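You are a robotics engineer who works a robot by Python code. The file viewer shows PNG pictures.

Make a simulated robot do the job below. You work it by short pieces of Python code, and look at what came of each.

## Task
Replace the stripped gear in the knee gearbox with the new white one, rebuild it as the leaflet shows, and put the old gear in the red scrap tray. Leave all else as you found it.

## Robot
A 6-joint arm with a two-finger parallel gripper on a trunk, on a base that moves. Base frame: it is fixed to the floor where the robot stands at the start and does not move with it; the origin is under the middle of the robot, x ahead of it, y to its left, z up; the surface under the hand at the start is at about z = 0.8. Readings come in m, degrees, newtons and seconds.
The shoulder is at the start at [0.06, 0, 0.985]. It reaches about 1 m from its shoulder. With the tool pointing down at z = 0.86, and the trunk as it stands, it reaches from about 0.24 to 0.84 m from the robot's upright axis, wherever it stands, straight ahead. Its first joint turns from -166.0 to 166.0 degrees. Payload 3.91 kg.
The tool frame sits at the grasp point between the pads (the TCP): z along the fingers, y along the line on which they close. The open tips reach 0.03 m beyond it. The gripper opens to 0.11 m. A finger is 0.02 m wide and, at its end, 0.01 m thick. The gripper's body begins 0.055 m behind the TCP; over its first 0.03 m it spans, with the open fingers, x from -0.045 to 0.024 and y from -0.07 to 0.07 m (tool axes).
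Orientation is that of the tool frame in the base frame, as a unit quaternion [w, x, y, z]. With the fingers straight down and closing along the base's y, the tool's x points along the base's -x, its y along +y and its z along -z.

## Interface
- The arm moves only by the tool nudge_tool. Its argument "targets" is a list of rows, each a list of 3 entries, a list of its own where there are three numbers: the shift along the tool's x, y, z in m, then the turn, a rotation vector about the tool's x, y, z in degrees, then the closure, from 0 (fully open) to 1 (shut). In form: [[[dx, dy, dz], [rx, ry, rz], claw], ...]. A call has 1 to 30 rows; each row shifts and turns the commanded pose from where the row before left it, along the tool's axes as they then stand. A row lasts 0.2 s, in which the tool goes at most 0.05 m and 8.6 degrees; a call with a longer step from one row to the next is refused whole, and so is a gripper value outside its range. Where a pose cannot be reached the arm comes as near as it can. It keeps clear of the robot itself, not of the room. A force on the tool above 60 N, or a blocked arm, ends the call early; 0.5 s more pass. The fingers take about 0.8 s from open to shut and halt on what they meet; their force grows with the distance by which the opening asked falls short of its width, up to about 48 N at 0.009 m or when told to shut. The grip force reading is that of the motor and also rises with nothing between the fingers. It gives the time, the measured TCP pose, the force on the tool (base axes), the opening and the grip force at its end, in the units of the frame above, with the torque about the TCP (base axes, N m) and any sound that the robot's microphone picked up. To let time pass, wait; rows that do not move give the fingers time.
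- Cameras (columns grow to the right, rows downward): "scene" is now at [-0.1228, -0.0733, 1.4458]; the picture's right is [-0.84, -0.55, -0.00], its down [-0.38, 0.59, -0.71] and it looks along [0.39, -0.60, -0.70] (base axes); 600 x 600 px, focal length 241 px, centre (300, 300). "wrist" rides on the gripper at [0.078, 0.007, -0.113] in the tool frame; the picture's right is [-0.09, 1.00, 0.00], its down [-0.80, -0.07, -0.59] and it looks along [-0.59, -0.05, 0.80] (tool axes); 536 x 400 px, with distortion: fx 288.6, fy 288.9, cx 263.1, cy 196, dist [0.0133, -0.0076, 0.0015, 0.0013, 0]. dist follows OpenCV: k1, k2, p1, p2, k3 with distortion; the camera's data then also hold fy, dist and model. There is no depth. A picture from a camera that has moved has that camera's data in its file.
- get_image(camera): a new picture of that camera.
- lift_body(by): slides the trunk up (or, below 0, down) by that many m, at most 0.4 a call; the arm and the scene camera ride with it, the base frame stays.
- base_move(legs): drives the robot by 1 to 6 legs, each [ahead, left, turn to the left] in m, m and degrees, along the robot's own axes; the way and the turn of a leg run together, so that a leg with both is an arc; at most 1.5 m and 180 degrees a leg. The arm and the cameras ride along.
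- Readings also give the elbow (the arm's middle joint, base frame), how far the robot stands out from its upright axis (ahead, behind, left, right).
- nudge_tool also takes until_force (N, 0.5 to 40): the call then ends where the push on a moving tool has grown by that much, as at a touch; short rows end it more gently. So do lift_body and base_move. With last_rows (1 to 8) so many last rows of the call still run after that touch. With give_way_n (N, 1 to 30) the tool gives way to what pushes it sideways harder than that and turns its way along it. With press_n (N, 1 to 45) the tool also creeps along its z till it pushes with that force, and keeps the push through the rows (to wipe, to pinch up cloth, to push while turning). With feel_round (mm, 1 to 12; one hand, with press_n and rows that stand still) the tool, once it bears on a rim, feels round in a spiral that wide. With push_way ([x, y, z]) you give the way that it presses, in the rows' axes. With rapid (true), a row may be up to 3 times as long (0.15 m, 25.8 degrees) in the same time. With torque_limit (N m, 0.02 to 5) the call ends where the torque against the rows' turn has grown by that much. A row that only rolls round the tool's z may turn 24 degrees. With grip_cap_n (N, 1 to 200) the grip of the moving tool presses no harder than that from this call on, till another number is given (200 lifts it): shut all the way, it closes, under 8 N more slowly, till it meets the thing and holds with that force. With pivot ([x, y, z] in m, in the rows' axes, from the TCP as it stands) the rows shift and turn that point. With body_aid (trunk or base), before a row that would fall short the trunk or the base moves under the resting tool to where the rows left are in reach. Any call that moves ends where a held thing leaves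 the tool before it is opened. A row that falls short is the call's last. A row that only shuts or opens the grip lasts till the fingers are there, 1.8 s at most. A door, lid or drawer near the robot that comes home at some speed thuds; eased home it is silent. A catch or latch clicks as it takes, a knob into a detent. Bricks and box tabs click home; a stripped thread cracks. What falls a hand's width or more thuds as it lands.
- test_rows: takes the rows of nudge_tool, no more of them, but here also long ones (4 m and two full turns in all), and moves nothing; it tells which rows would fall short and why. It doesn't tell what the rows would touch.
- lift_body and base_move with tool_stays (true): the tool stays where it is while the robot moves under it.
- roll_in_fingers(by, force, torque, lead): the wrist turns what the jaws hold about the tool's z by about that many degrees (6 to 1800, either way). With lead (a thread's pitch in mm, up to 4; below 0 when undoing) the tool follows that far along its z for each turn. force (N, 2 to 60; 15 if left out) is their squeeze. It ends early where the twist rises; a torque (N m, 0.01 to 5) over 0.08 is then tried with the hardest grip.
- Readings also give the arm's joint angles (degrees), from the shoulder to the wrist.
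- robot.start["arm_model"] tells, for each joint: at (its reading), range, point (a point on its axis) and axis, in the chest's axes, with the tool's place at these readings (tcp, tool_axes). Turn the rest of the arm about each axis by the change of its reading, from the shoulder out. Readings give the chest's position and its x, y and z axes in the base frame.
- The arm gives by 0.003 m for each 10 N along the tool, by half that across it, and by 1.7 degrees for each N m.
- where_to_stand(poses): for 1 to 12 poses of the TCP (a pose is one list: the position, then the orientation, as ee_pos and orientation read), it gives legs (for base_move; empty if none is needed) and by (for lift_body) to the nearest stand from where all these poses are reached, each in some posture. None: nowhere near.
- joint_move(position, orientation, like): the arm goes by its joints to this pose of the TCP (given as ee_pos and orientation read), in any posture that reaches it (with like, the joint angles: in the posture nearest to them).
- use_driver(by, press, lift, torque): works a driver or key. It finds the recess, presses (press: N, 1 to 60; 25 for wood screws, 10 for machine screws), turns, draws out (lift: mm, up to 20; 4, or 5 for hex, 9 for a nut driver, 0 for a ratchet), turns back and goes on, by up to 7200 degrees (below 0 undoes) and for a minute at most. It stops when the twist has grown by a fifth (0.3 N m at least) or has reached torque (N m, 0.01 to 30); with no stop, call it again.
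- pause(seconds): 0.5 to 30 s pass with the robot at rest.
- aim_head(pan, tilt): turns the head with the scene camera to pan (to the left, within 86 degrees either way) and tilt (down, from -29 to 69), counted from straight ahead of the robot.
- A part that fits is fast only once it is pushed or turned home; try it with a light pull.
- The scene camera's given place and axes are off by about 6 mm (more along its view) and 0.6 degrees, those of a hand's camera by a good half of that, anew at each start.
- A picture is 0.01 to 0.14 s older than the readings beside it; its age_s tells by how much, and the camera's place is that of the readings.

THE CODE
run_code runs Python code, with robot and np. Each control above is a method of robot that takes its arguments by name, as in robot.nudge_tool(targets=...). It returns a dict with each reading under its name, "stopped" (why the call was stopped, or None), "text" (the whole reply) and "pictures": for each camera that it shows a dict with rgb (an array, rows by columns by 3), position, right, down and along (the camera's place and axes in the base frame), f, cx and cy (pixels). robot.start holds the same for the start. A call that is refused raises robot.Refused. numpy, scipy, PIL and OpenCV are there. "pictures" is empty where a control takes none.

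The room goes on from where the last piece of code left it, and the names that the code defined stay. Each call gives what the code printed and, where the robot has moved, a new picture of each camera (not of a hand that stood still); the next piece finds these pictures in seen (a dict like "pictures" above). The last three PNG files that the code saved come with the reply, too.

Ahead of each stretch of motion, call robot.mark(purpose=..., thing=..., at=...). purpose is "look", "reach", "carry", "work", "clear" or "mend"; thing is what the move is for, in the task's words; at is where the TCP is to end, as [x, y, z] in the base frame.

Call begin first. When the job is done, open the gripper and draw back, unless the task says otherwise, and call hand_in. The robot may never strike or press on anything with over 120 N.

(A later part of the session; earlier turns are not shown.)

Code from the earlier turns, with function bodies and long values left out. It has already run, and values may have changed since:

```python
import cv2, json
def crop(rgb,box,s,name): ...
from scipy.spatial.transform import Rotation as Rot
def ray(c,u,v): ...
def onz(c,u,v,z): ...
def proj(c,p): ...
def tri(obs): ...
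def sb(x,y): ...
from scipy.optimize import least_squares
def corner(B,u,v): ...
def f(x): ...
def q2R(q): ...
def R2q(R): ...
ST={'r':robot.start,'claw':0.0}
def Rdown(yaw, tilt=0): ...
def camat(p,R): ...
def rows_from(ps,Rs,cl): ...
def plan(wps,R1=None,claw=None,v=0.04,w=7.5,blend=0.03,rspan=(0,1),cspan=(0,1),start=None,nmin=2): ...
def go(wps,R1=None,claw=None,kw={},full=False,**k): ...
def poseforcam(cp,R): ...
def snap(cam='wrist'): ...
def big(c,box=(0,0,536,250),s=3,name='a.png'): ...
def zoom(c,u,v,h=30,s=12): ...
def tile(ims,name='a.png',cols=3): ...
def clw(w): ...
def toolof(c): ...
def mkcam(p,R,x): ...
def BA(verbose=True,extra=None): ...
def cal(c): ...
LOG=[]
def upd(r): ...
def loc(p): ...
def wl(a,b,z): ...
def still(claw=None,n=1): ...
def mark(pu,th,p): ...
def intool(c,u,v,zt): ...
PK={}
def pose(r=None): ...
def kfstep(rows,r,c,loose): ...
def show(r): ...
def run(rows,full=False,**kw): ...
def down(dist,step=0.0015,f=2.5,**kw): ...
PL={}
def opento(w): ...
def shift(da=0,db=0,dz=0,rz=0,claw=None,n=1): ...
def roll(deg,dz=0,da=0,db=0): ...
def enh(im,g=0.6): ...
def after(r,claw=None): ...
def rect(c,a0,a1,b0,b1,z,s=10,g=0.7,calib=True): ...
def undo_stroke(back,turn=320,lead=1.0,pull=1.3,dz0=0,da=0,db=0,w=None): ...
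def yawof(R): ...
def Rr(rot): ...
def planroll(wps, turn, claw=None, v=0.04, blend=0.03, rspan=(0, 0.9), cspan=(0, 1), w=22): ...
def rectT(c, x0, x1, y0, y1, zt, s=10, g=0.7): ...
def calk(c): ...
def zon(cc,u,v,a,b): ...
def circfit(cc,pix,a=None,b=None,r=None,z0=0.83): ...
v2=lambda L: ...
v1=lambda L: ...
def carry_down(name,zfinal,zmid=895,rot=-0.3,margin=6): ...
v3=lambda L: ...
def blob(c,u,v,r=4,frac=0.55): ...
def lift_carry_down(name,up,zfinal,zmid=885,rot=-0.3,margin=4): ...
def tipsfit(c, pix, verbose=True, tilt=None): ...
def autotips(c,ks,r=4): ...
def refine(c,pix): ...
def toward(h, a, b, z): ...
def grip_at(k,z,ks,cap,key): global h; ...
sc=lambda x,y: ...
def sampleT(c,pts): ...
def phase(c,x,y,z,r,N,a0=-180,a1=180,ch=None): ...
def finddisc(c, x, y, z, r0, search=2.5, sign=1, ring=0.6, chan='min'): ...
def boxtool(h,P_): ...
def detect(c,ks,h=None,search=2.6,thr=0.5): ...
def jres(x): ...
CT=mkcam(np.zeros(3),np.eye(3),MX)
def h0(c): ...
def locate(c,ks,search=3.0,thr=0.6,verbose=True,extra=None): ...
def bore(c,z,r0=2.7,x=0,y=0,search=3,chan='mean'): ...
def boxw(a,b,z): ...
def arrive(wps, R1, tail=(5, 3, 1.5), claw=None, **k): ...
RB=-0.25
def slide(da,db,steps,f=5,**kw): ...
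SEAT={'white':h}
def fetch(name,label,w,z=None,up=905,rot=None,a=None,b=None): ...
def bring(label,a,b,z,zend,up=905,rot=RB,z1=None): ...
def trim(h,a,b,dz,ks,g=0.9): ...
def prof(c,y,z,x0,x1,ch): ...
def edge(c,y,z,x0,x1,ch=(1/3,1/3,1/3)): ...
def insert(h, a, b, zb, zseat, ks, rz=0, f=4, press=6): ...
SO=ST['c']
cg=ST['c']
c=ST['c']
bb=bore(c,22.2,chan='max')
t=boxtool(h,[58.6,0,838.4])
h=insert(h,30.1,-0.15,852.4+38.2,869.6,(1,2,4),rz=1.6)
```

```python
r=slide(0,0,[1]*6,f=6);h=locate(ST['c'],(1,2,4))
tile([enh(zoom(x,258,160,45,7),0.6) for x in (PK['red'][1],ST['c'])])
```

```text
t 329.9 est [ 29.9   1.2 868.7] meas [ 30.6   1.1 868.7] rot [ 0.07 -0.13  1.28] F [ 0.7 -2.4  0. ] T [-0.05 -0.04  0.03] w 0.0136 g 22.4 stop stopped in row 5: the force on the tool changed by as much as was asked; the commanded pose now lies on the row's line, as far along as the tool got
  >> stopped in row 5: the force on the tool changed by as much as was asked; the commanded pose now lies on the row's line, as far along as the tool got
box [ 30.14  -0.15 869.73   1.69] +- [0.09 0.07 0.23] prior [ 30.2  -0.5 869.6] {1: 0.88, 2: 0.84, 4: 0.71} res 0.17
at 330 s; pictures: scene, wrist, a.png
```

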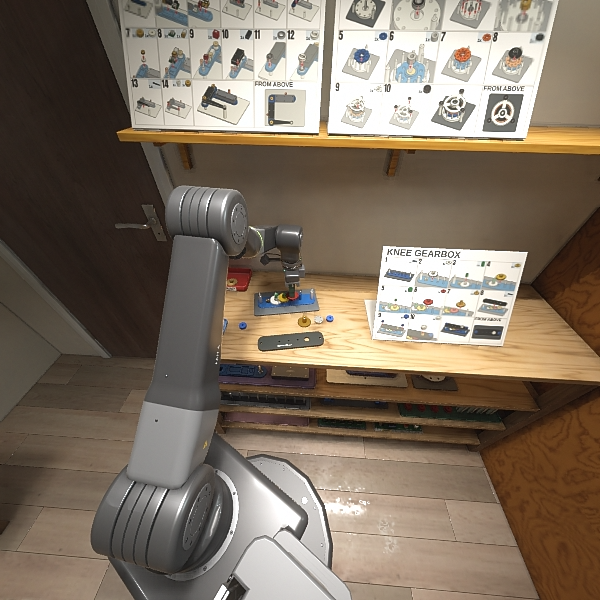

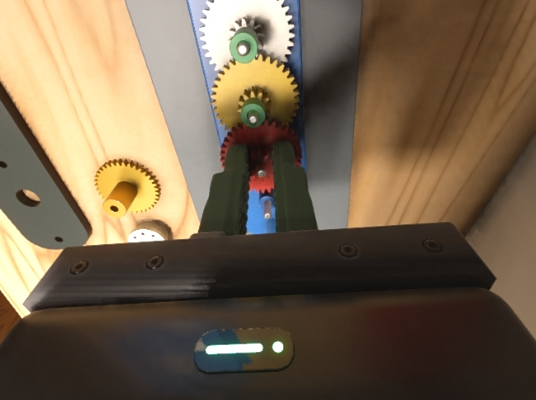

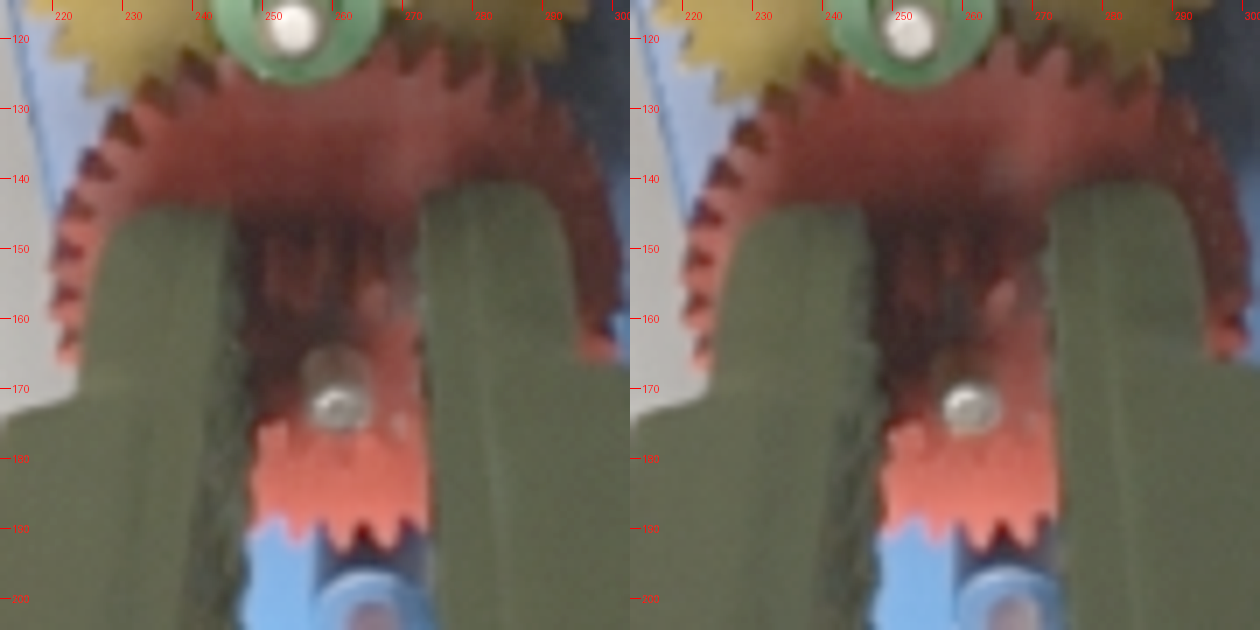

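```python
SEAT['red']=h
mark('clear','red gear',boxw(30,0,900))
r=run(opento(0.026));RO=ST['c']
lp=loc(PL['gold'][0][0])
r=fetch('gold','brass output gear',0.030,z=840.5,b=lp[1]-1.3,up=908)
c=ST['c']
hg=locate(PK['gold'][1],(2,3));tg=boxtool(hg,[-1.4,0,868.5]);print('first pick shaft in tool',tg)
for x in (PL['gold'][1],c): print(np.round(bore(x,tg[2]),2),np.round(finddisc(x,0,0,tg[2],8,3,sign=1),2))
tile([enh(zoom(RO,258,140,60,5),0.8),enh(zoom(PL['gold'][1],258,150,60,5),0.7),enh(zoom(ST['c'],258,150,60,5),0.7)])
```

```text
t 330.4 est [ 30.    1.2 868.8] meas [ 30.2   1.3 868.9] rot [ 0.11 -0.14  1.25] F [-1.2 -0.7 -0.1] T [0.01 0.   0.02] w 0.0263 g 0.1 stop None
  >> mean force: [0.64, 0.26, -0.13]
t 332.8 est [ -5.2 106.6 840.5] meas [ -6.1 106.8 840.5] rot [-0.   -0.   -0.34] F [1.1 1.2 0.6] T [-0.    0.04 -0.03] w 0.0303 g 0.1 stop None
box [ -1.75  -0.71 882.32   0.14] +- [0.11 0.12 0.43] prior [ -1.2  -1.4 882.5] {2: 0.87, 3: 0.85} res 0.19
first pick shaft in tool [ 0.3439 -0.7095 13.8164]
[0.2  0.   0.65] [3.2 0.1 0.1]
[ 1.7  -1.1   0.77] [ 3.   -3.2   0.01]
at 333 s; pictures: scene, wrist, a.png
```

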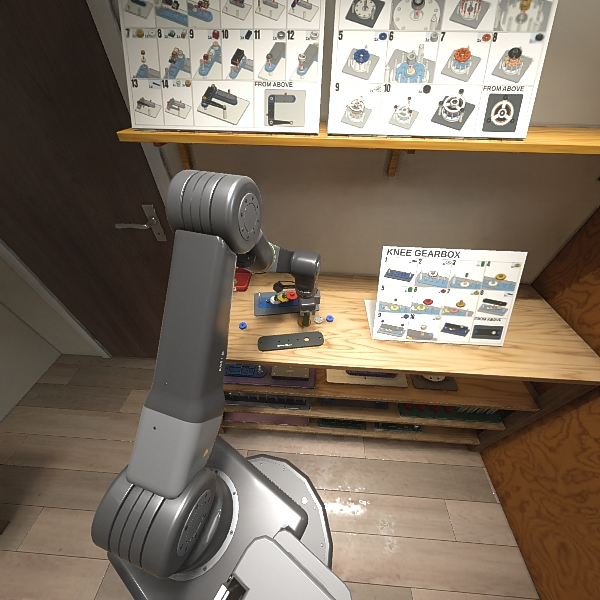

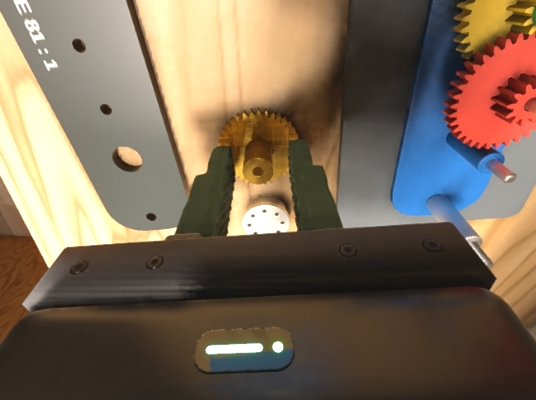

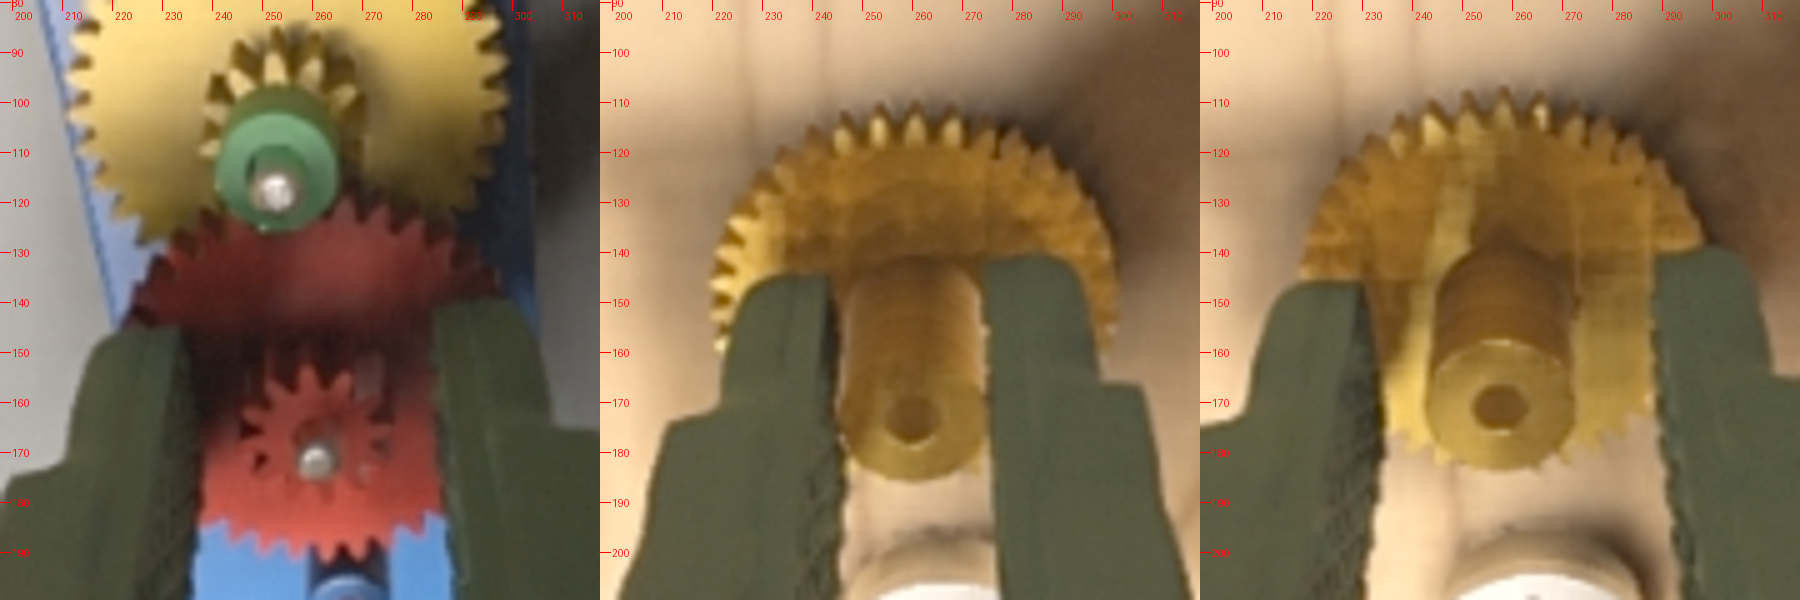

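```python
r=run(shift(1.0,0.9,0)+still(1.0),grip_cap_n=26);cg=ST['c']
bb=bore(cg,13.8);print('bore',np.round(bb,2))
r=bring('brass output gear',-1.4-bb[0],-0.2,897.8,882.4,up=912)
c=ST['c'];h=locate(c,(2,3))
print('bore now',np.round(bore(c,13.8),2),'first',np.round(bore(PK['gold_up'][1],13.8),2))
for x in (PK['gold_up'][1],c): print('wheel',phase(x,bb[0],-0.1,35.9,22.5,36,-30,30,(0,1,0)))
t=boxtool(h,[28.6,0,847.4]);print('red pinion',phase(c,t[0],t[1],t[2],7.6,12,ch=(1,0,0)))
tile([enh(zoom(x,258,135,70,5),0.7) for x in (PK['gold_up'][1],c)]+[rectT(x,-30,45,-30,30,35.9,s=9,g=0.7) for x in (PK['gold_up'][1],c)],cols=2)
```

```text
t 334.0 est [ -4.3 107.9 840.6] meas [ -4.3 109.  840.7] rot [ 0.04  0.02 -0.33] F [-0.1 -0.2 -0.4] T [ 0.03  0.02 -0.01] w 0.0158 g 22.5 stop None
bore [0.3  0.   0.68]
t 336.5 est [ -1.7   1.5 897.1] meas [ -1.1   1.5 897.6] rot [-0.05  0.01 -0.26] F [-0.7 -0.5  0. ] T [-0.02 -0.01  0.01] w 0.0157 g 23.7 stop None
box [ -1.43  -0.53 898.1    0.02] +- [0.12 0.13 0.46] prior [ -1.3  -0.2 898.1] {2: 0.88, 3: 0.86} res 0.08
bore now [ 0.5  -0.6   0.36] first [3.1  0.   0.33]
wheel (np.float64(-4.61), np.float64(5.5))
wheel (np.float64(-4.61), np.float64(9.7))
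red pinion (np.float64(-0.66), np.float64(27.7))
at 336 s; pictures: scene, wrist, a.png
```

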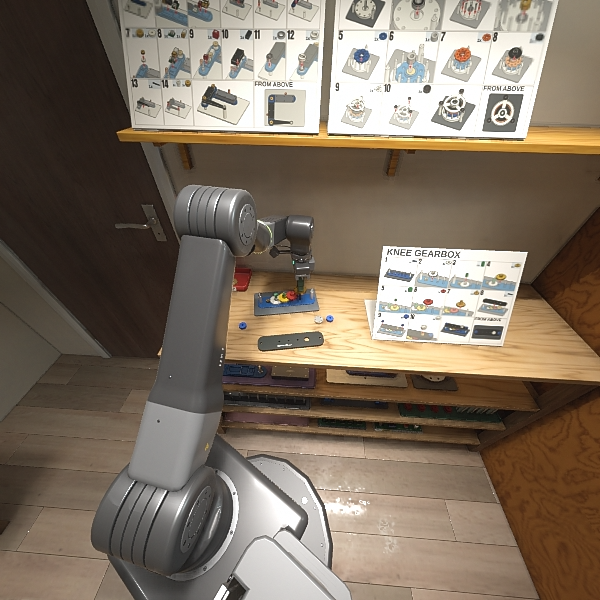

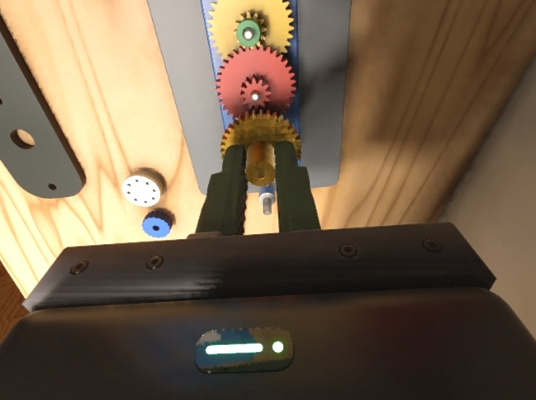

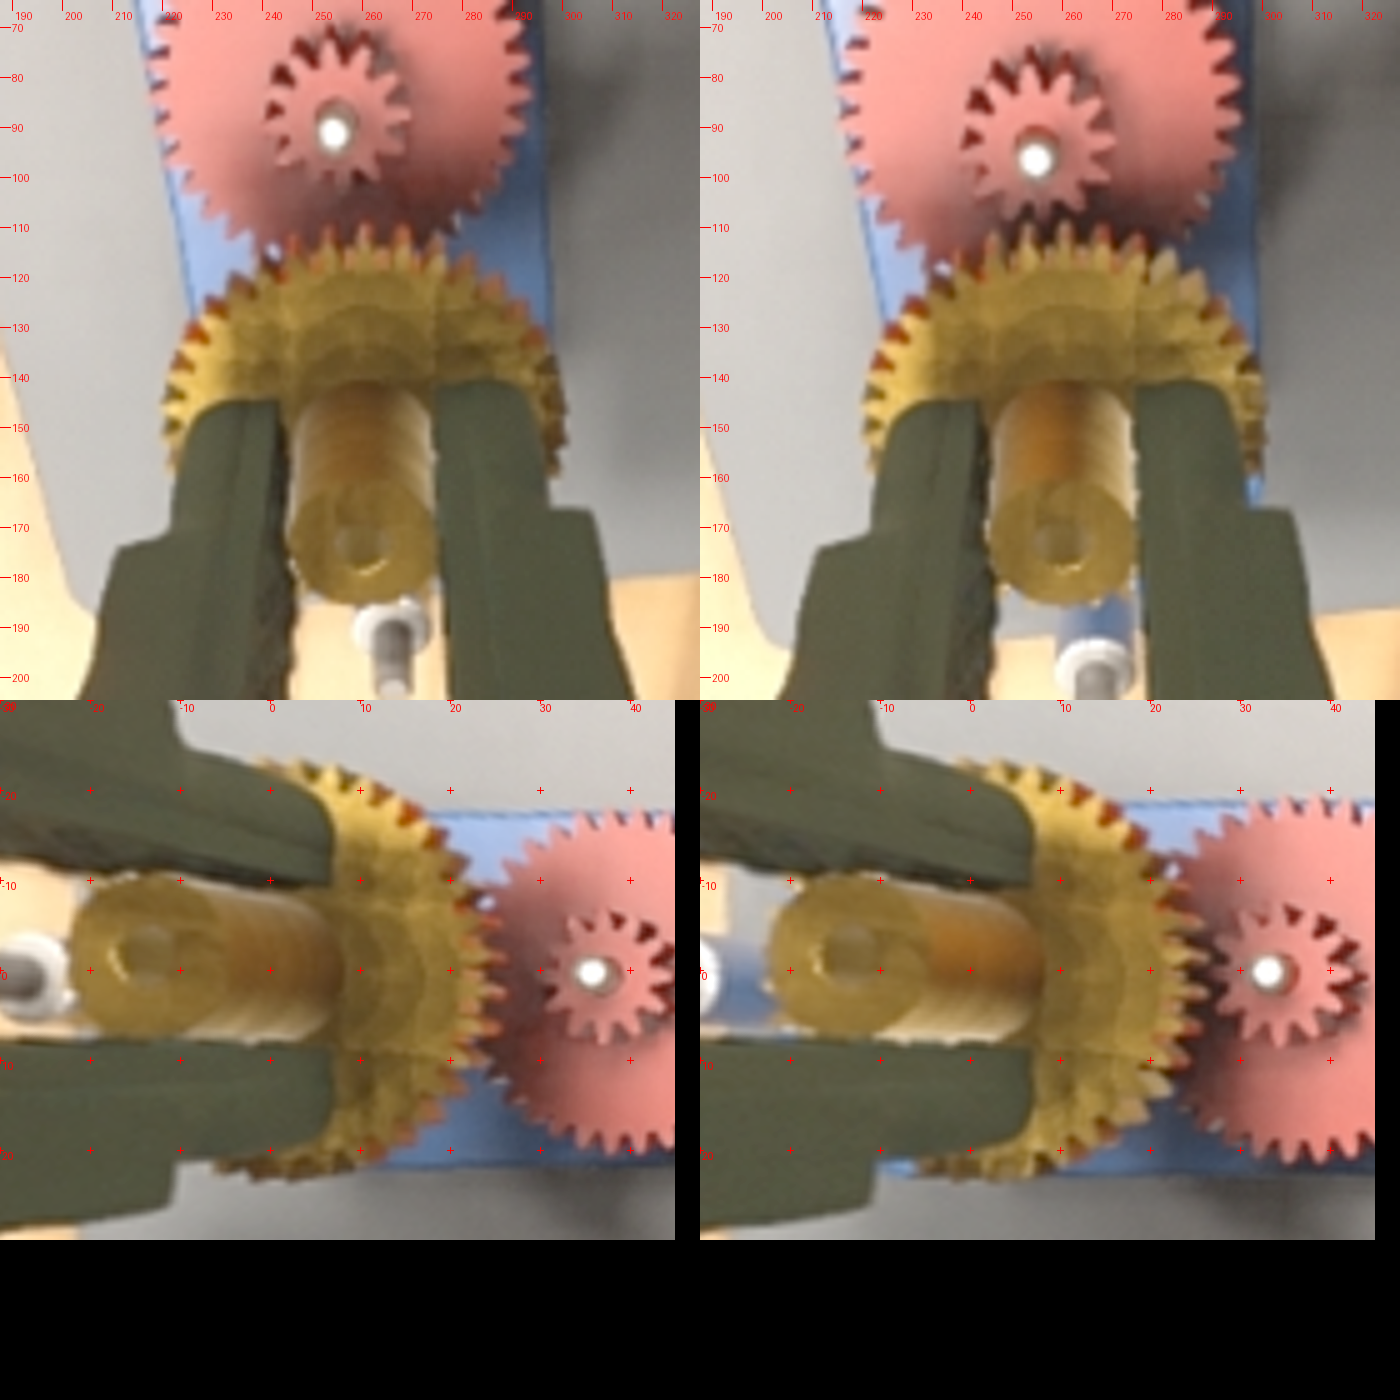

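```python
mark('work','brass output gear',boxw(-1.75,-0.3,882.4))
h=insert(h,-1.75,-0.3,852.4+41.9,882.4,(2,3),f=5)
tile([enh(zoom(x,258,145,70,5),0.7) for x in (PK['gold'][1],ST['c'])])
```

```text
t 337.1 est [ -2.    1.8 894.7] meas [ -2.2   2.  894.7] rot [-0.07  0.03 -0.26] F [ 0.4 -0.2 -1.6] T [-0.01 -0.02 -0.02] w 0.0157 g 24.2 stop None
box [ -1.89  -0.41 895.42   0.02] +- [0.11 0.12 0.46] prior [ -1.7   0.1 895.6] {2: 0.89, 3: 0.87} res 0.09
t 340.3 est [ -1.8   1.9 881.6] meas [ -1.6   1.9 881.6] rot [-0.12  0.06 -0.27] F [ 1.4 -1.8  0.5] T [-0.02 -0.04  0.02] w 0.0157 g 23.9 stop stopped in row 13: the force on the tool changed by as much as was asked; the commanded pose now lies on the row's line, as far along as the tool got
  >> stopped in row 13: the force on the tool changed by as much as was asked; the commanded pose now lies on the row's line, as far along as the tool got
box [ -2.17  -0.29 882.35   0.02] +- [0.11 0.12 0.43] prior [ -1.5   0.2 882.6] {2: 0.87, 3: 0.86} res 0.09
at 340 s; pictures: scene, wrist, a.png
```

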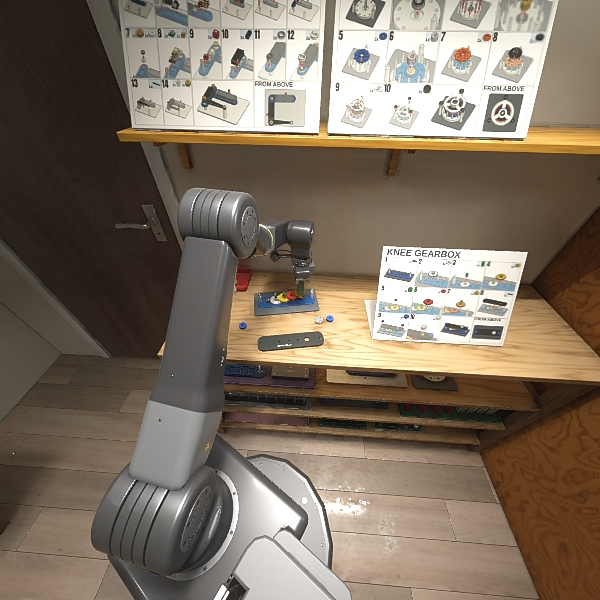

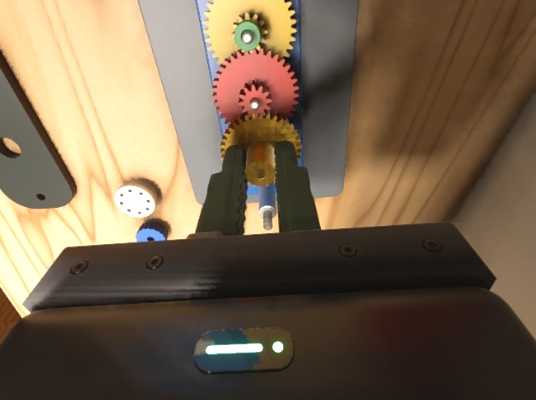

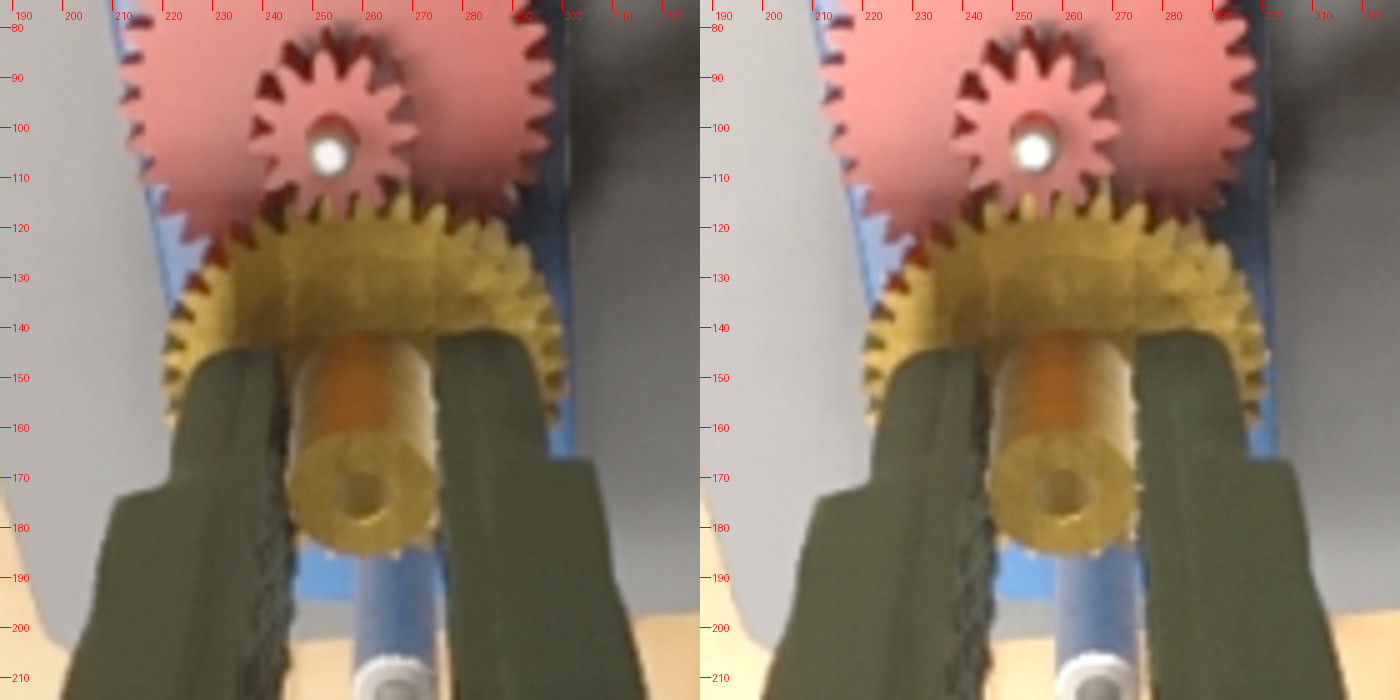

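```python
SEAT['gold']=h
mark('clear','brass output gear',boxw(-1.7,0,905))
r=run(opento(0.028));GO=ST['c']
l=loc(pose()[0]);mark('reach','gearbox cover',wl(49.7,185,831))
r=go([wl(l[0],l[1],912),boxw(50.3,0,908)],Rr(RB),claw=clw(0.056),v=0.02,blend=0.02,cspan=(0.3,1))
REF=ST['c'];hREF=locate(REF,(1,2,3,'M'))
big(REF,(150,0,390,240),5)
```

```text
t 341.1 est [ -2.1   2.  882. ] meas [ -3.    2.1 882.3] rot [-0.13  0.09 -0.27] F [-0.1 -0.2 -0.1] T [0.01 0.02 0.02] w 0.028 g 0.0 stop None
  >> mean force: [1.04, -0.55, -0.29]
t 342.6 est [ 49.9   1.6 907. ] meas [ 49.8   1.4 907.1] rot [-0.01  0.03 -0.26] F [-0.4  0.2 -0.1] T [ 0.02 -0.01  0.04] w 0.0562 g 0.1 stop None
box [ 50.48  -0.09 907.68   0.06] +- [0.11 0.09 0.28] prior [ 50.3  -0.1 908. ] {1: 0.88, 2: 0.81, 3: 0.81, 'M': 0.82} res 0.11
at 343 s; pictures: scene, wrist, a.png
```

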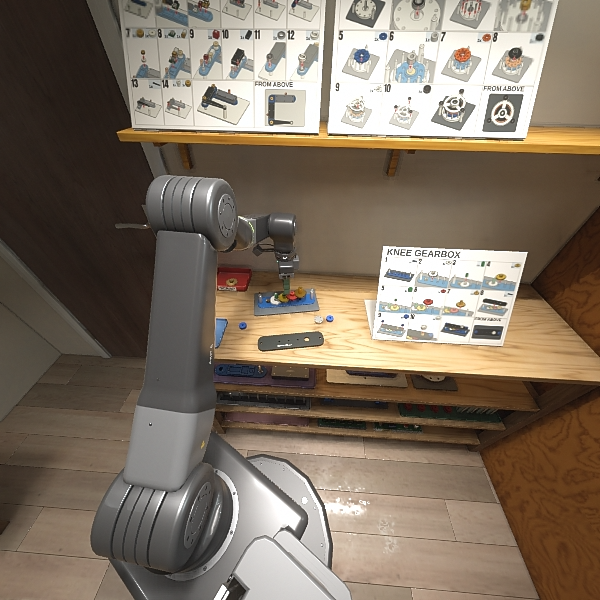

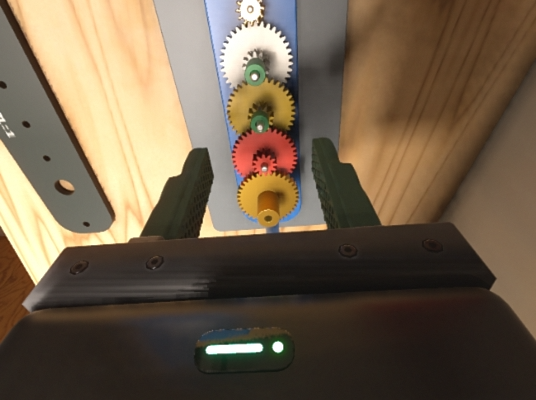

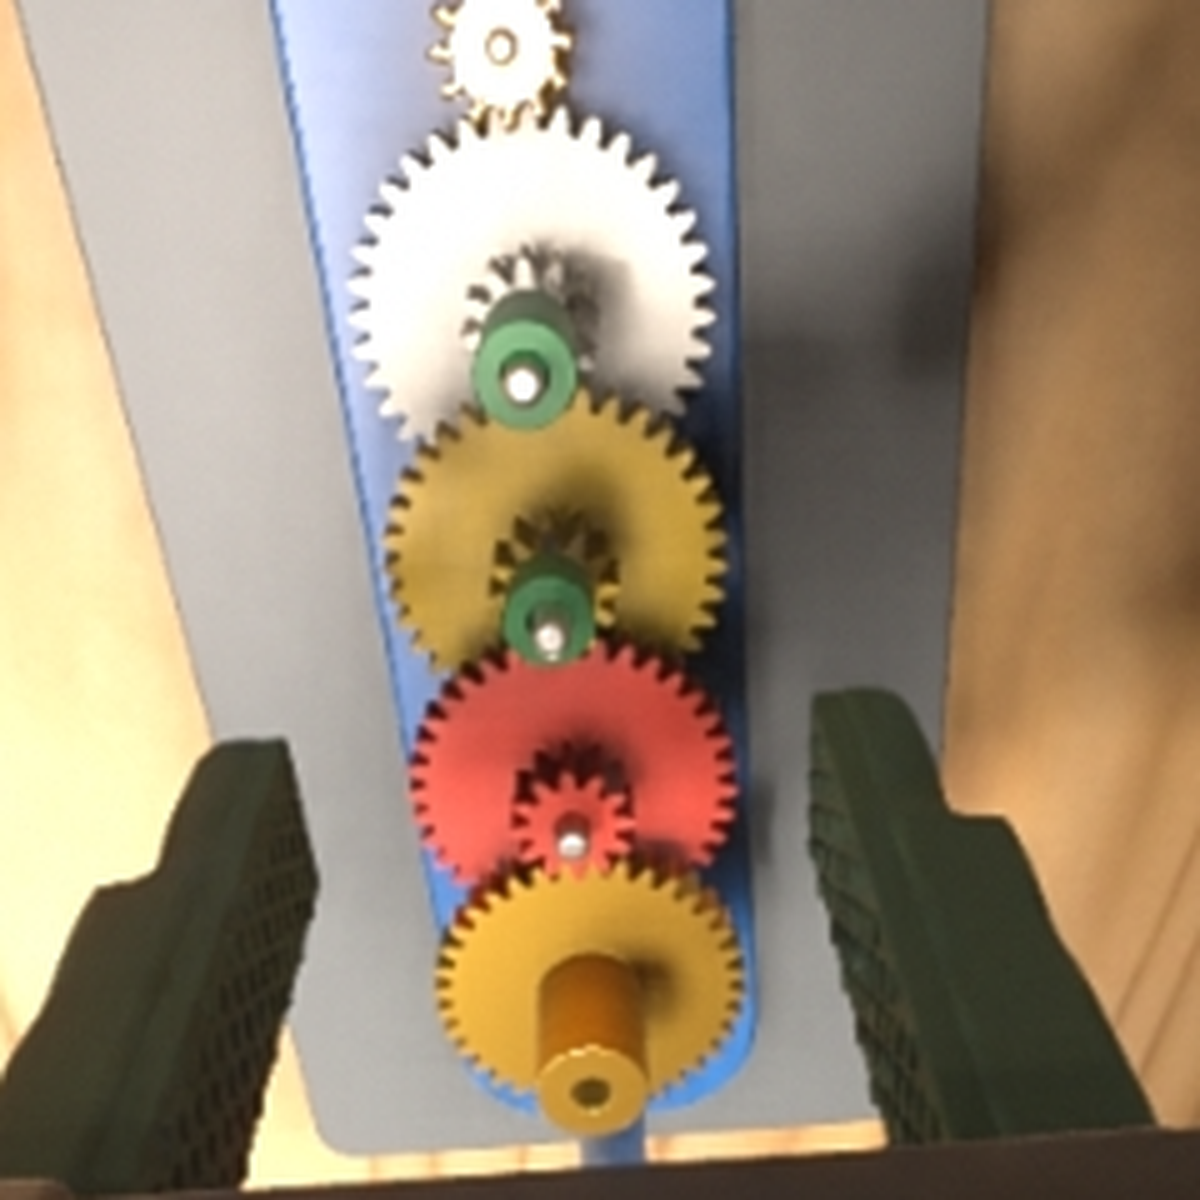

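```python
r=run(arrive([wl(49.8,30,910),wl(49.7,184.6,893),wl(49.7,184.6,830.7)],Rr(-0.33),claw=clw(0.070),blend=0.035,v=0.036,cspan=(0,0.6),tail=(5,3,1.5,0.7)))
c=ST['c']
def holes(c,z=25.3):
    out=[]
    for x in (37.6,7.6,-22.4):
        A=[finddisc(c,x,0,z,2.85,3.2,sign=s_,ring=0.9,chan='mean') for s_ in (-1,1)];out.append(max(A,key=lambda t:t[2]))
    return np.round(out,2)
for x in (PK['cover'][1],PL['cover'][1],c): print(holes(x).tolist())
tile([rectT(x,-60,60,-45,45,25.3,s=6) for x in (PL['cover'][1],c)],cols=2)
```

```text
t 345.1 est [ 50.  184.8 830.3] meas [ 50.5 185.2 829.8] rot [ 0.03  0.   -0.33] F [ 0.7 -0.4  1.3] T [-0.06  0.    0.03] w 0.0705 g 0.3 stop None
[[40.9, -0.2, 0.39], [10.9, -0.9, 0.38], [-23.8, 0.1, 0.4]]
[[37.6, 0.0, 0.76], [10.9, 0.3, 0.32], [-22.5, 0.1, 0.7]]
[[37.2, -0.6, 0.75], [7.1, -0.8, 0.56], [-23.3, -0.6, 0.76]]
at 345 s; pictures: scene, wrist, a.png
```

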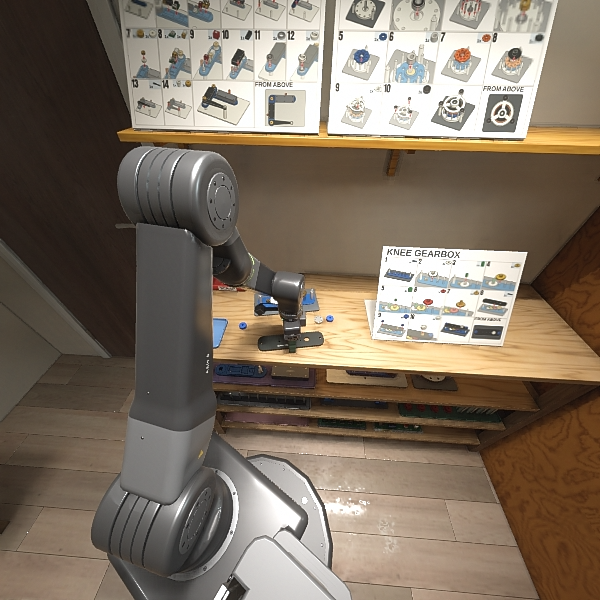

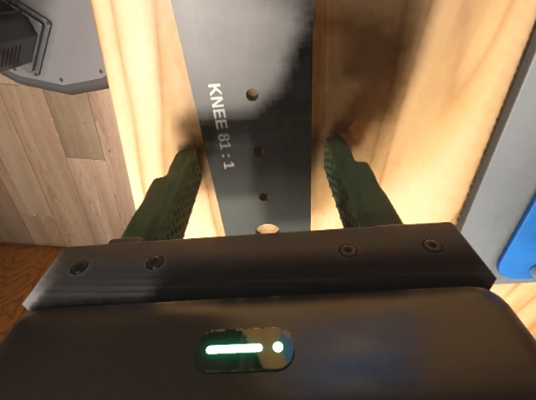

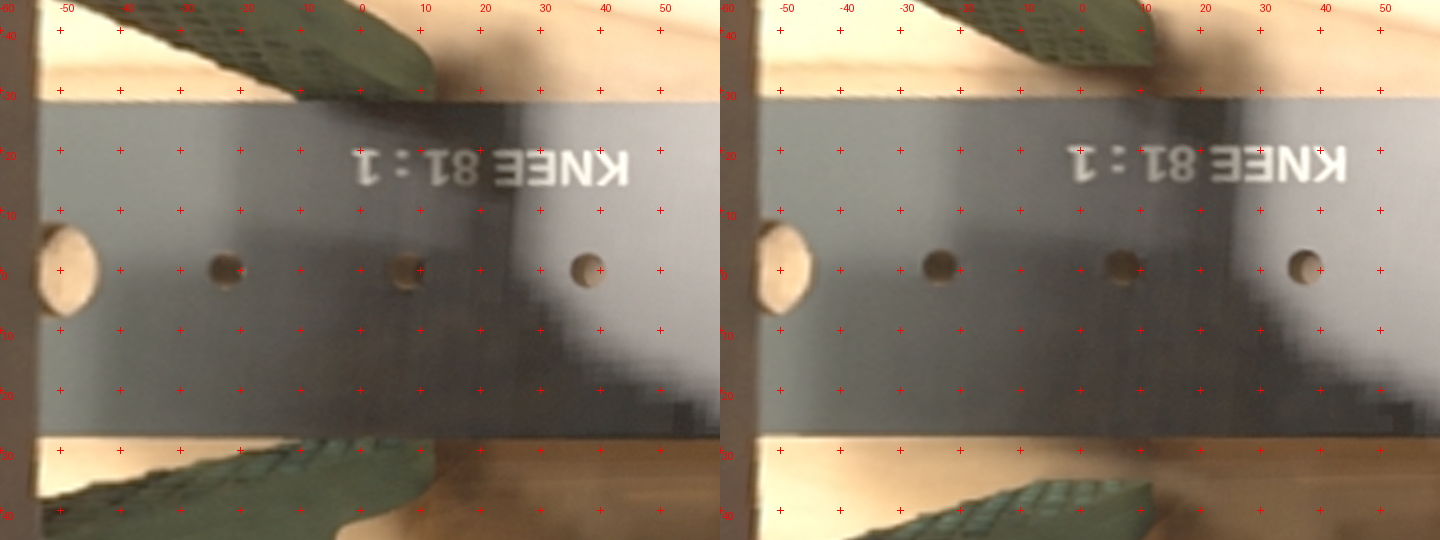

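```python
r=run(still(1.0),grip_cap_n=34);cg=ST['c'];print(holes(cg).tolist())
l=loc(pose()[0]);mark('carry','gearbox cover',boxw(51,0,880))
r=run(arrive([wl(l[0],l[1],895),boxw(51,0,924),boxw(51,-0.1,904)],Rr(RB),blend=0.035,v=0.033,tail=(4,2.5,1.2,0.5)))
CV=ST['c'];print(holes(CV).tolist())
big(CV,(120,0,420,240),4)
tile([rectT(x,-140,75,-75,75,z,s=4,g=0.9) for x,z in ((REF,907.7-803),(CV,904-803))],'b.png',cols=2)
```

```text
t 346.9 est [ 50.1 185.  830.2] meas [ 50.2 185.2 829.9] rot [ 0.02 -0.01 -0.34] F [ 0.1 -0.8  0.4] T [0.02 0.19 0.  ] w 0.0554 g 28.6 stop None
  >> mean force: [0.18, 0.34, 1.82]
[[37.3, -0.2, 0.73], [10.9, 0.2, 0.31], [-23.2, 0.1, 0.74]]
t 349.6 est [ 50.5   1.5 903. ] meas [ 50.4   1.4 903. ] rot [ 0.   -0.02 -0.28] F [ 0.2  0.7 -0.3] T [ 0.   -0.06  0.03] w 0.0554 g 29.1 stop None
[[37.5, -0.2, 0.86], [7.1, -0.2, 0.83], [-23.1, 0.0, 0.83]]
at 350 s; pictures: scene, wrist, a.png, b.png
```

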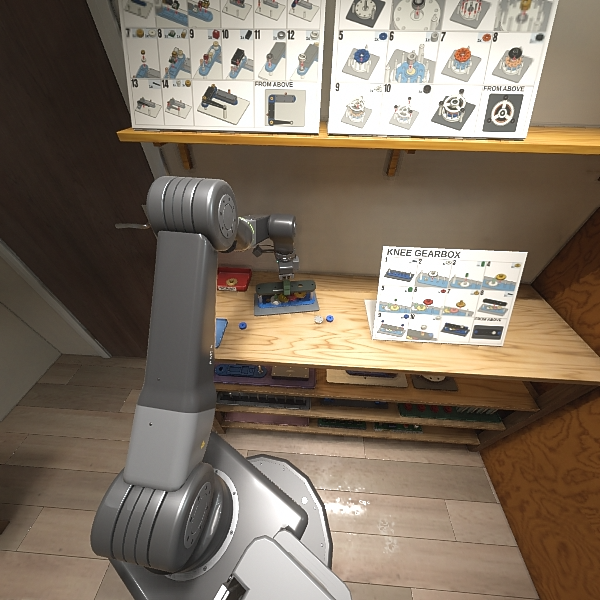

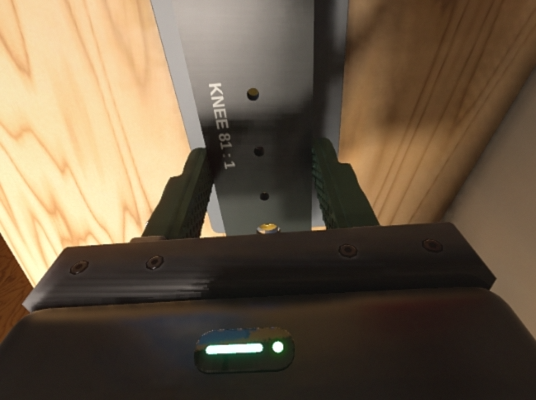

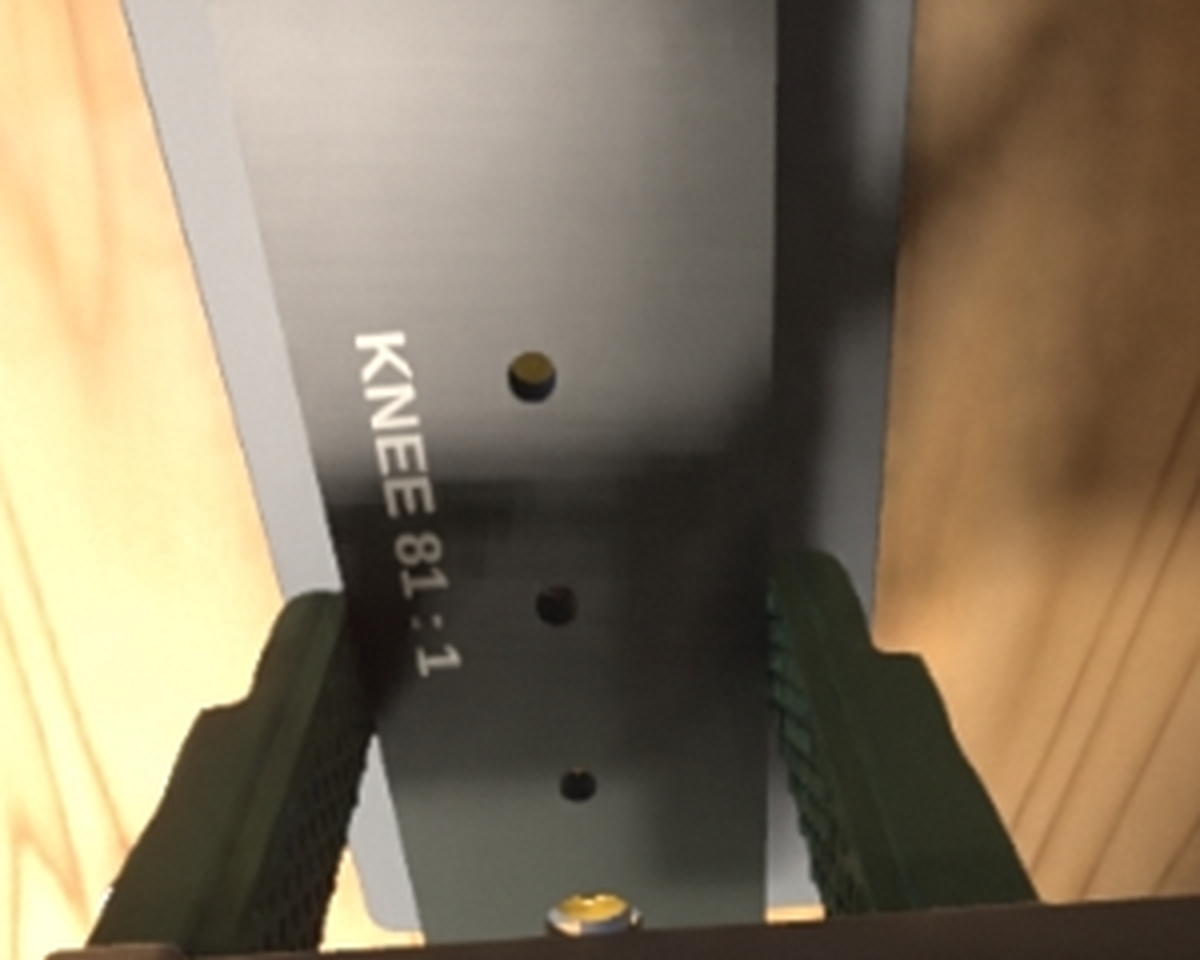

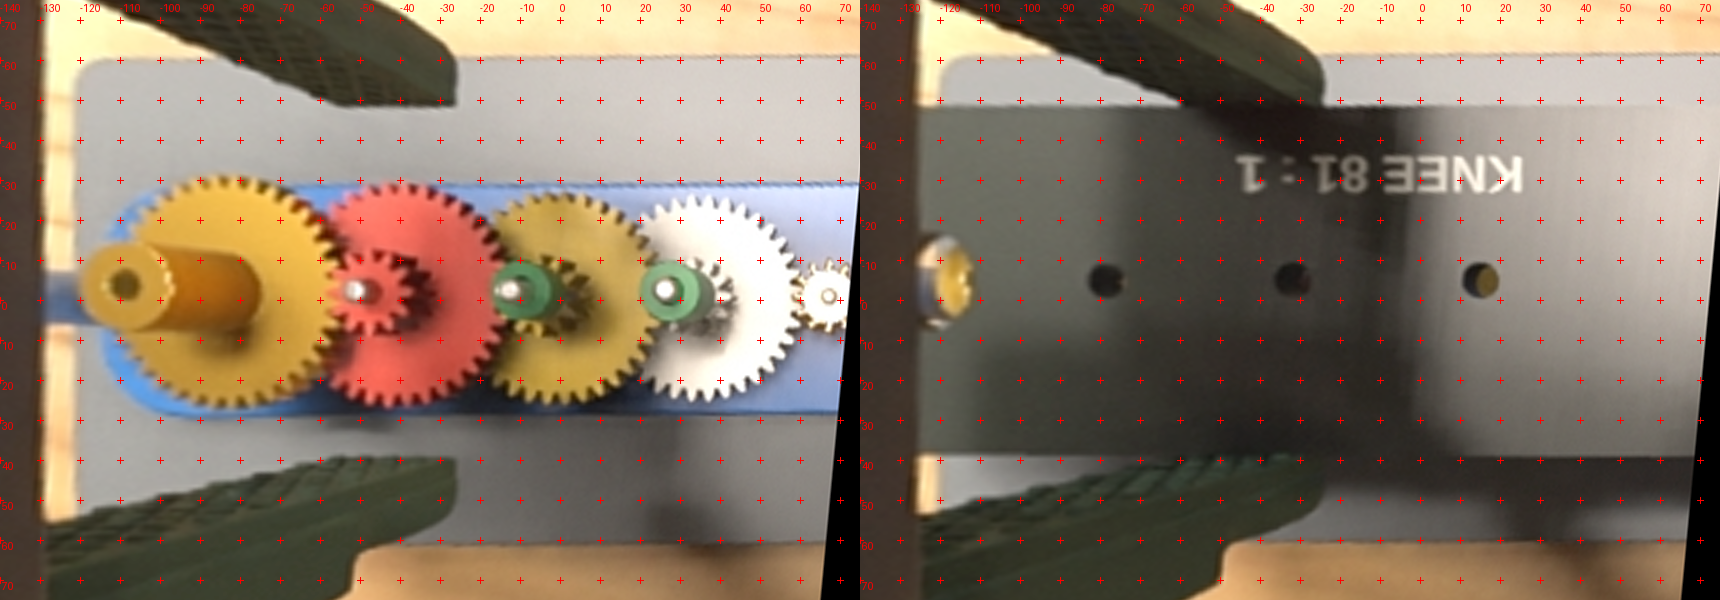

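```python
ZP=803.0
def subedge(c,P0,dirv,half=3.0,ch=(1,0,-1)):
    ts=np.arange(-half,half,0.1);along=np.cross(dirv,[0,0,1.]);acc=0
    for o in (-1.5,-0.75,0,0.75,1.5): acc=acc+sampleT(c,P0+ts[:,None]*dirv+o*along)@np.array(ch)
    v=acc/5;g=np.abs(np.gradient(cv2.GaussianBlur(v[None].astype(np.float32),(0,0),2.5)[0]));i=g.argmax()
    w=np.clip(g-0.5*g.max(),0,None);w[np.abs(ts-ts[i])>1.2]=0
    return P0+((ts*w).sum()/w.sum())*dirv,g.max()*10
def toolbox(h,t):
    R=Rot.from_euler('z',h[3],degrees=True).as_matrix()@Rot.from_rotvec([h[4],h[5],0],degrees=True).as_matrix();q=R@t
    return np.array([q[0]+h[0],h[1]-q[1],h[2]-q[2]])
ESPEC=[((a,60.7),(0,1,0)) for a in list(range(35,116,10))+[-60,-55]]+[((a,-60.7),(0,1,0)) for a in range(35,111,10)]+[((-70.8,b),(1,0,0)) for b in (52.0,51,-42,-44,-46)]
def plate_pts(c,h):
    out=[]
    for (a,b),dv in ESPEC:
        t=boxtool(h,[a,b,ZP]);p,g=subedge(c,t,np.array(dv,float),half=2.6);out.append((proj(CT,p/1000),g))
    return out
def backproj(h,uv,z):
    o,d=ray(CT,*uv);A=toolbox(h,o*1000);B=toolbox(h,o*1000+d*100);return A+(B-A)*(z-A[2])/(B[2]-A[2])
refp=[backproj(hREF,uv,ZP) for uv,g in plate_pts(REF,hREF)];print(np.round([p[1] if s_[1][1] else p[0] for p,s_ in zip(refp,ESPEC)],2))
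def locate_plate(c,skip=()):
    hp=np.r_[h0(c),0,0];pts=plate_pts(c,hp)
    def f(x):
        out=[]
        for i,((uv,g),rp,sp) in enumerate(zip(pts,refp,ESPEC)):
            if i in skip: continue
            k=1 if sp[1][1] else 0;out.append((backproj(x,uv,ZP)[k]-rp[k])/0.15)
        return out+[(x[0]-hp[0])/1.5,(x[1]-hp[1])/1.5,(x[2]-hp[2])/0.6,(x[3]-hp[3])/0.15,x[4]/0.05,x[5]/0.05]
    s=least_squares(f,hp,loss='soft_l1');sd=np.sqrt(np.diag(np.linalg.pinv(s.jac.T@s.jac)))
    print('plate fit',np.round(s.x,2),'+-',np.round(sd[:4],2),'prior',np.round(hp[:4],2),'\n res',np.round(s.fun[:-6]*0.15,2));return s.x
h=locate_plate(CV)
UP=[c for r_,c in LOG if abs(r_['t']-187.0)<0.05][0]
hu=locate_plate(UP)
for x in (UP,CV):
    print(holes(x).tolist())
    print(' right edge',[round(subedge(x,np.array([xx,28,25.3]),np.array([0,1.,0]),1.8,(1,1,1))[0][1],2) for xx in (-50,-44,-38,45,55,65,72)],' left',[round(subedge(x,np.array([xx,-28,25.3]),np.array([0,1.,0]),1.8,(1,1,1))[0][1],2) for xx in (-48,-40,-32,20,30,40)])
```

```text
[ 60.77  60.75  60.84  60.92  60.83  60.83  61.    61.06  61.14  60.25
  60.36 -61.38 -61.35 -61.21 -61.15 -61.07 -61.38 -61.38 -61.15 -71.1
 -71.26 -70.6  -70.74 -70.79]
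plate fit [ 49.84  -0.95 904.13  -0.05   0.11  -0.03] +- [0.31 0.32 0.15 0.05] prior [ 50.88  -0.2  904.    -0.03] 
 res [-0.04  0.03 -0.07 -0.15  0.07  0.09  0.12  0.04  0.07 -0.05 -0.14  0.07
  0.12 -0.09 -0.04 -0.07  0.07  0.05 -0.1   0.34  0.42 -0.16 -0.08 -0.11]
plate fit [ 50.4   -0.55 908.11  -0.36   0.07  -0.  ] +- [0.25 0.19 0.14 0.05] prior [ 50.32  -0.65 907.95  -0.09] 
 res [ 0.01  0.01 -0.06 -0.02  0.02  0.02  0.01 -0.01  0.05  0.01 -0.07 -0.03
  0.02 -0.11 -0.02 -0.11  0.21  0.12  0.01  0.16  0.21 -0.06 -0.07 -0.17]
[[37.8, 0.0, 0.87], [7.6, -0.1, 0.84], [-22.3, 0.1, 0.83]]
 right edge [np.float64(27.85), np.float64(27.88), np.float64(27.88), np.float64(28.3), np.float64(28.3), np.float64(28.34), np.float64(28.32)]  left [np.float64(-28.34), np.float64(-28.25), np.float64(-28.35), np.float64(-28.09), np.float64(-28.14), np.float64(-28.13)]
[[37.5, -0.2, 0.86], [7.1, -0.2, 0.83], [-23.1, 0.0, 0.83]]
 right edge [np.float64(28.29), np.float64(28.26), np.float64(28.25), np.float64(28.42), np.float64(28.43), np.float64(28.43), np.float64(28.4)]  left [np.float64(-28.51), np.float64(-28.46), np.float64(-28.52), np.float64(-28.45), np.float64(-28.52), np.float64(-28.56)]
at 350 s; pictures: none, as the robot has not moved
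```

```python
mark('work','gearbox cover',boxw(50.8,0,879))
r=run(shift(0.8,0.8,-3.6,n=3)+still(n=1))
h=locate_plate(ST['c'])
```

```text
t 350.5 est [ 51.5   2.3 899.8] meas [ 51.9   2.3 900.5] rot [ 0.01 -0.03 -0.31] F [ 0.4 -0.2 -0.3] T [-0.04  0.02 -0.01] w 0.0554 g 29.2 stop None
plate fit [ 51.35  -0.29 900.42  -0.05   0.09  -0.02] +- [0.29 0.25 0.15 0.05] prior [ 51.86   0.61 900.75  -0.06] 
 res [-0.09  0.02 -0.03 -0.1   0.08  0.12  0.08  0.06  0.05 -0.03 -0.13 -0.
  0.14 -0.01 -0.13 -0.18  0.15  0.06 -0.08  0.21  0.4  -0.29  0.01 -0.28]
at 351 s; pictures: scene, wrist
```

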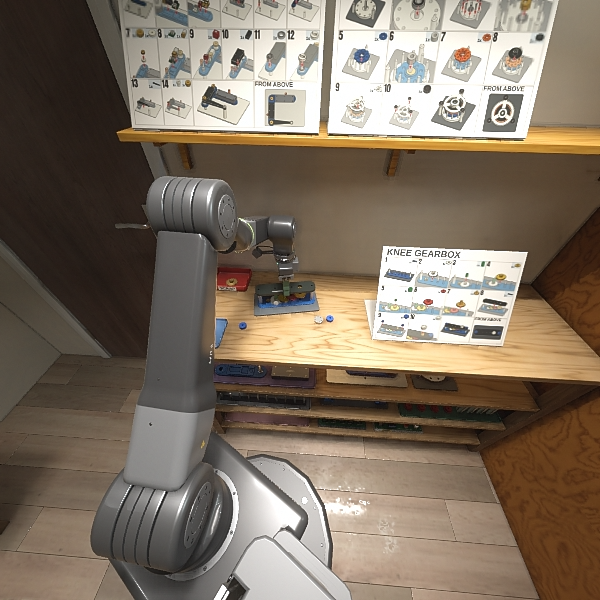

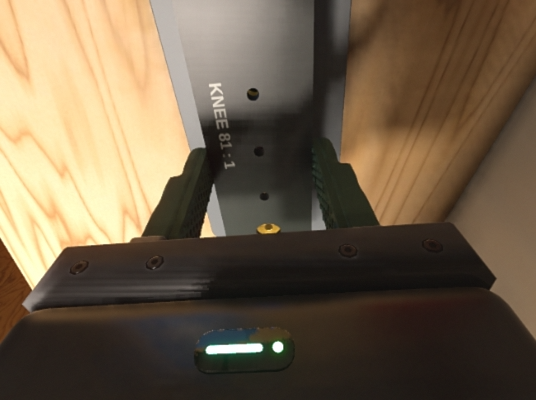

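```python
r=slide(-0.45,0.25,[0.3,0.7]+[1]*12,f=2.5,grip_cap_n=45)
h=locate_plate(ST['c'],skip=(9,10,19,20,21,22,23));print(holes(ST['c']).tolist())
big(ST['c'],(120,0,420,240),4)
```

```text
t 353.5 est [ 50.8   2.1 890.3] meas [ 50.2   1.2 890.3] rot [ 0.02 -0.05 -0.3 ] F [ 0.6 -1.2 -0.8] T [-0.01 -0.    0.07] w 0.0548 g 46.7 stop stopped in row 12: the force on the tool changed by as much as was asked; the commanded pose now lies on the row's line, as far along as the tool got
  >> stopped in row 12: the force on the tool changed by as much as was asked; the commanded pose now lies on the row's line, as far along as the tool got
plate fit [ 51.11   0.03 890.87   0.1   -0.    -0.01] +- [1.5  0.11 0.13 0.09] prior [ 51.11   0.4  891.26  -0.05] 
 res [-0.05 -0.01 -0.06 -0.05  0.05  0.1   0.01  0.01  0.04  0.04  0.02 -0.05
 -0.05 -0.08  0.06  0.07 -0.05]
[[37.6, -0.1, 0.89], [7.2, -0.2, 0.85], [-23.1, -0.1, 0.77]]
at 354 s; pictures: scene, wrist, a.png
```

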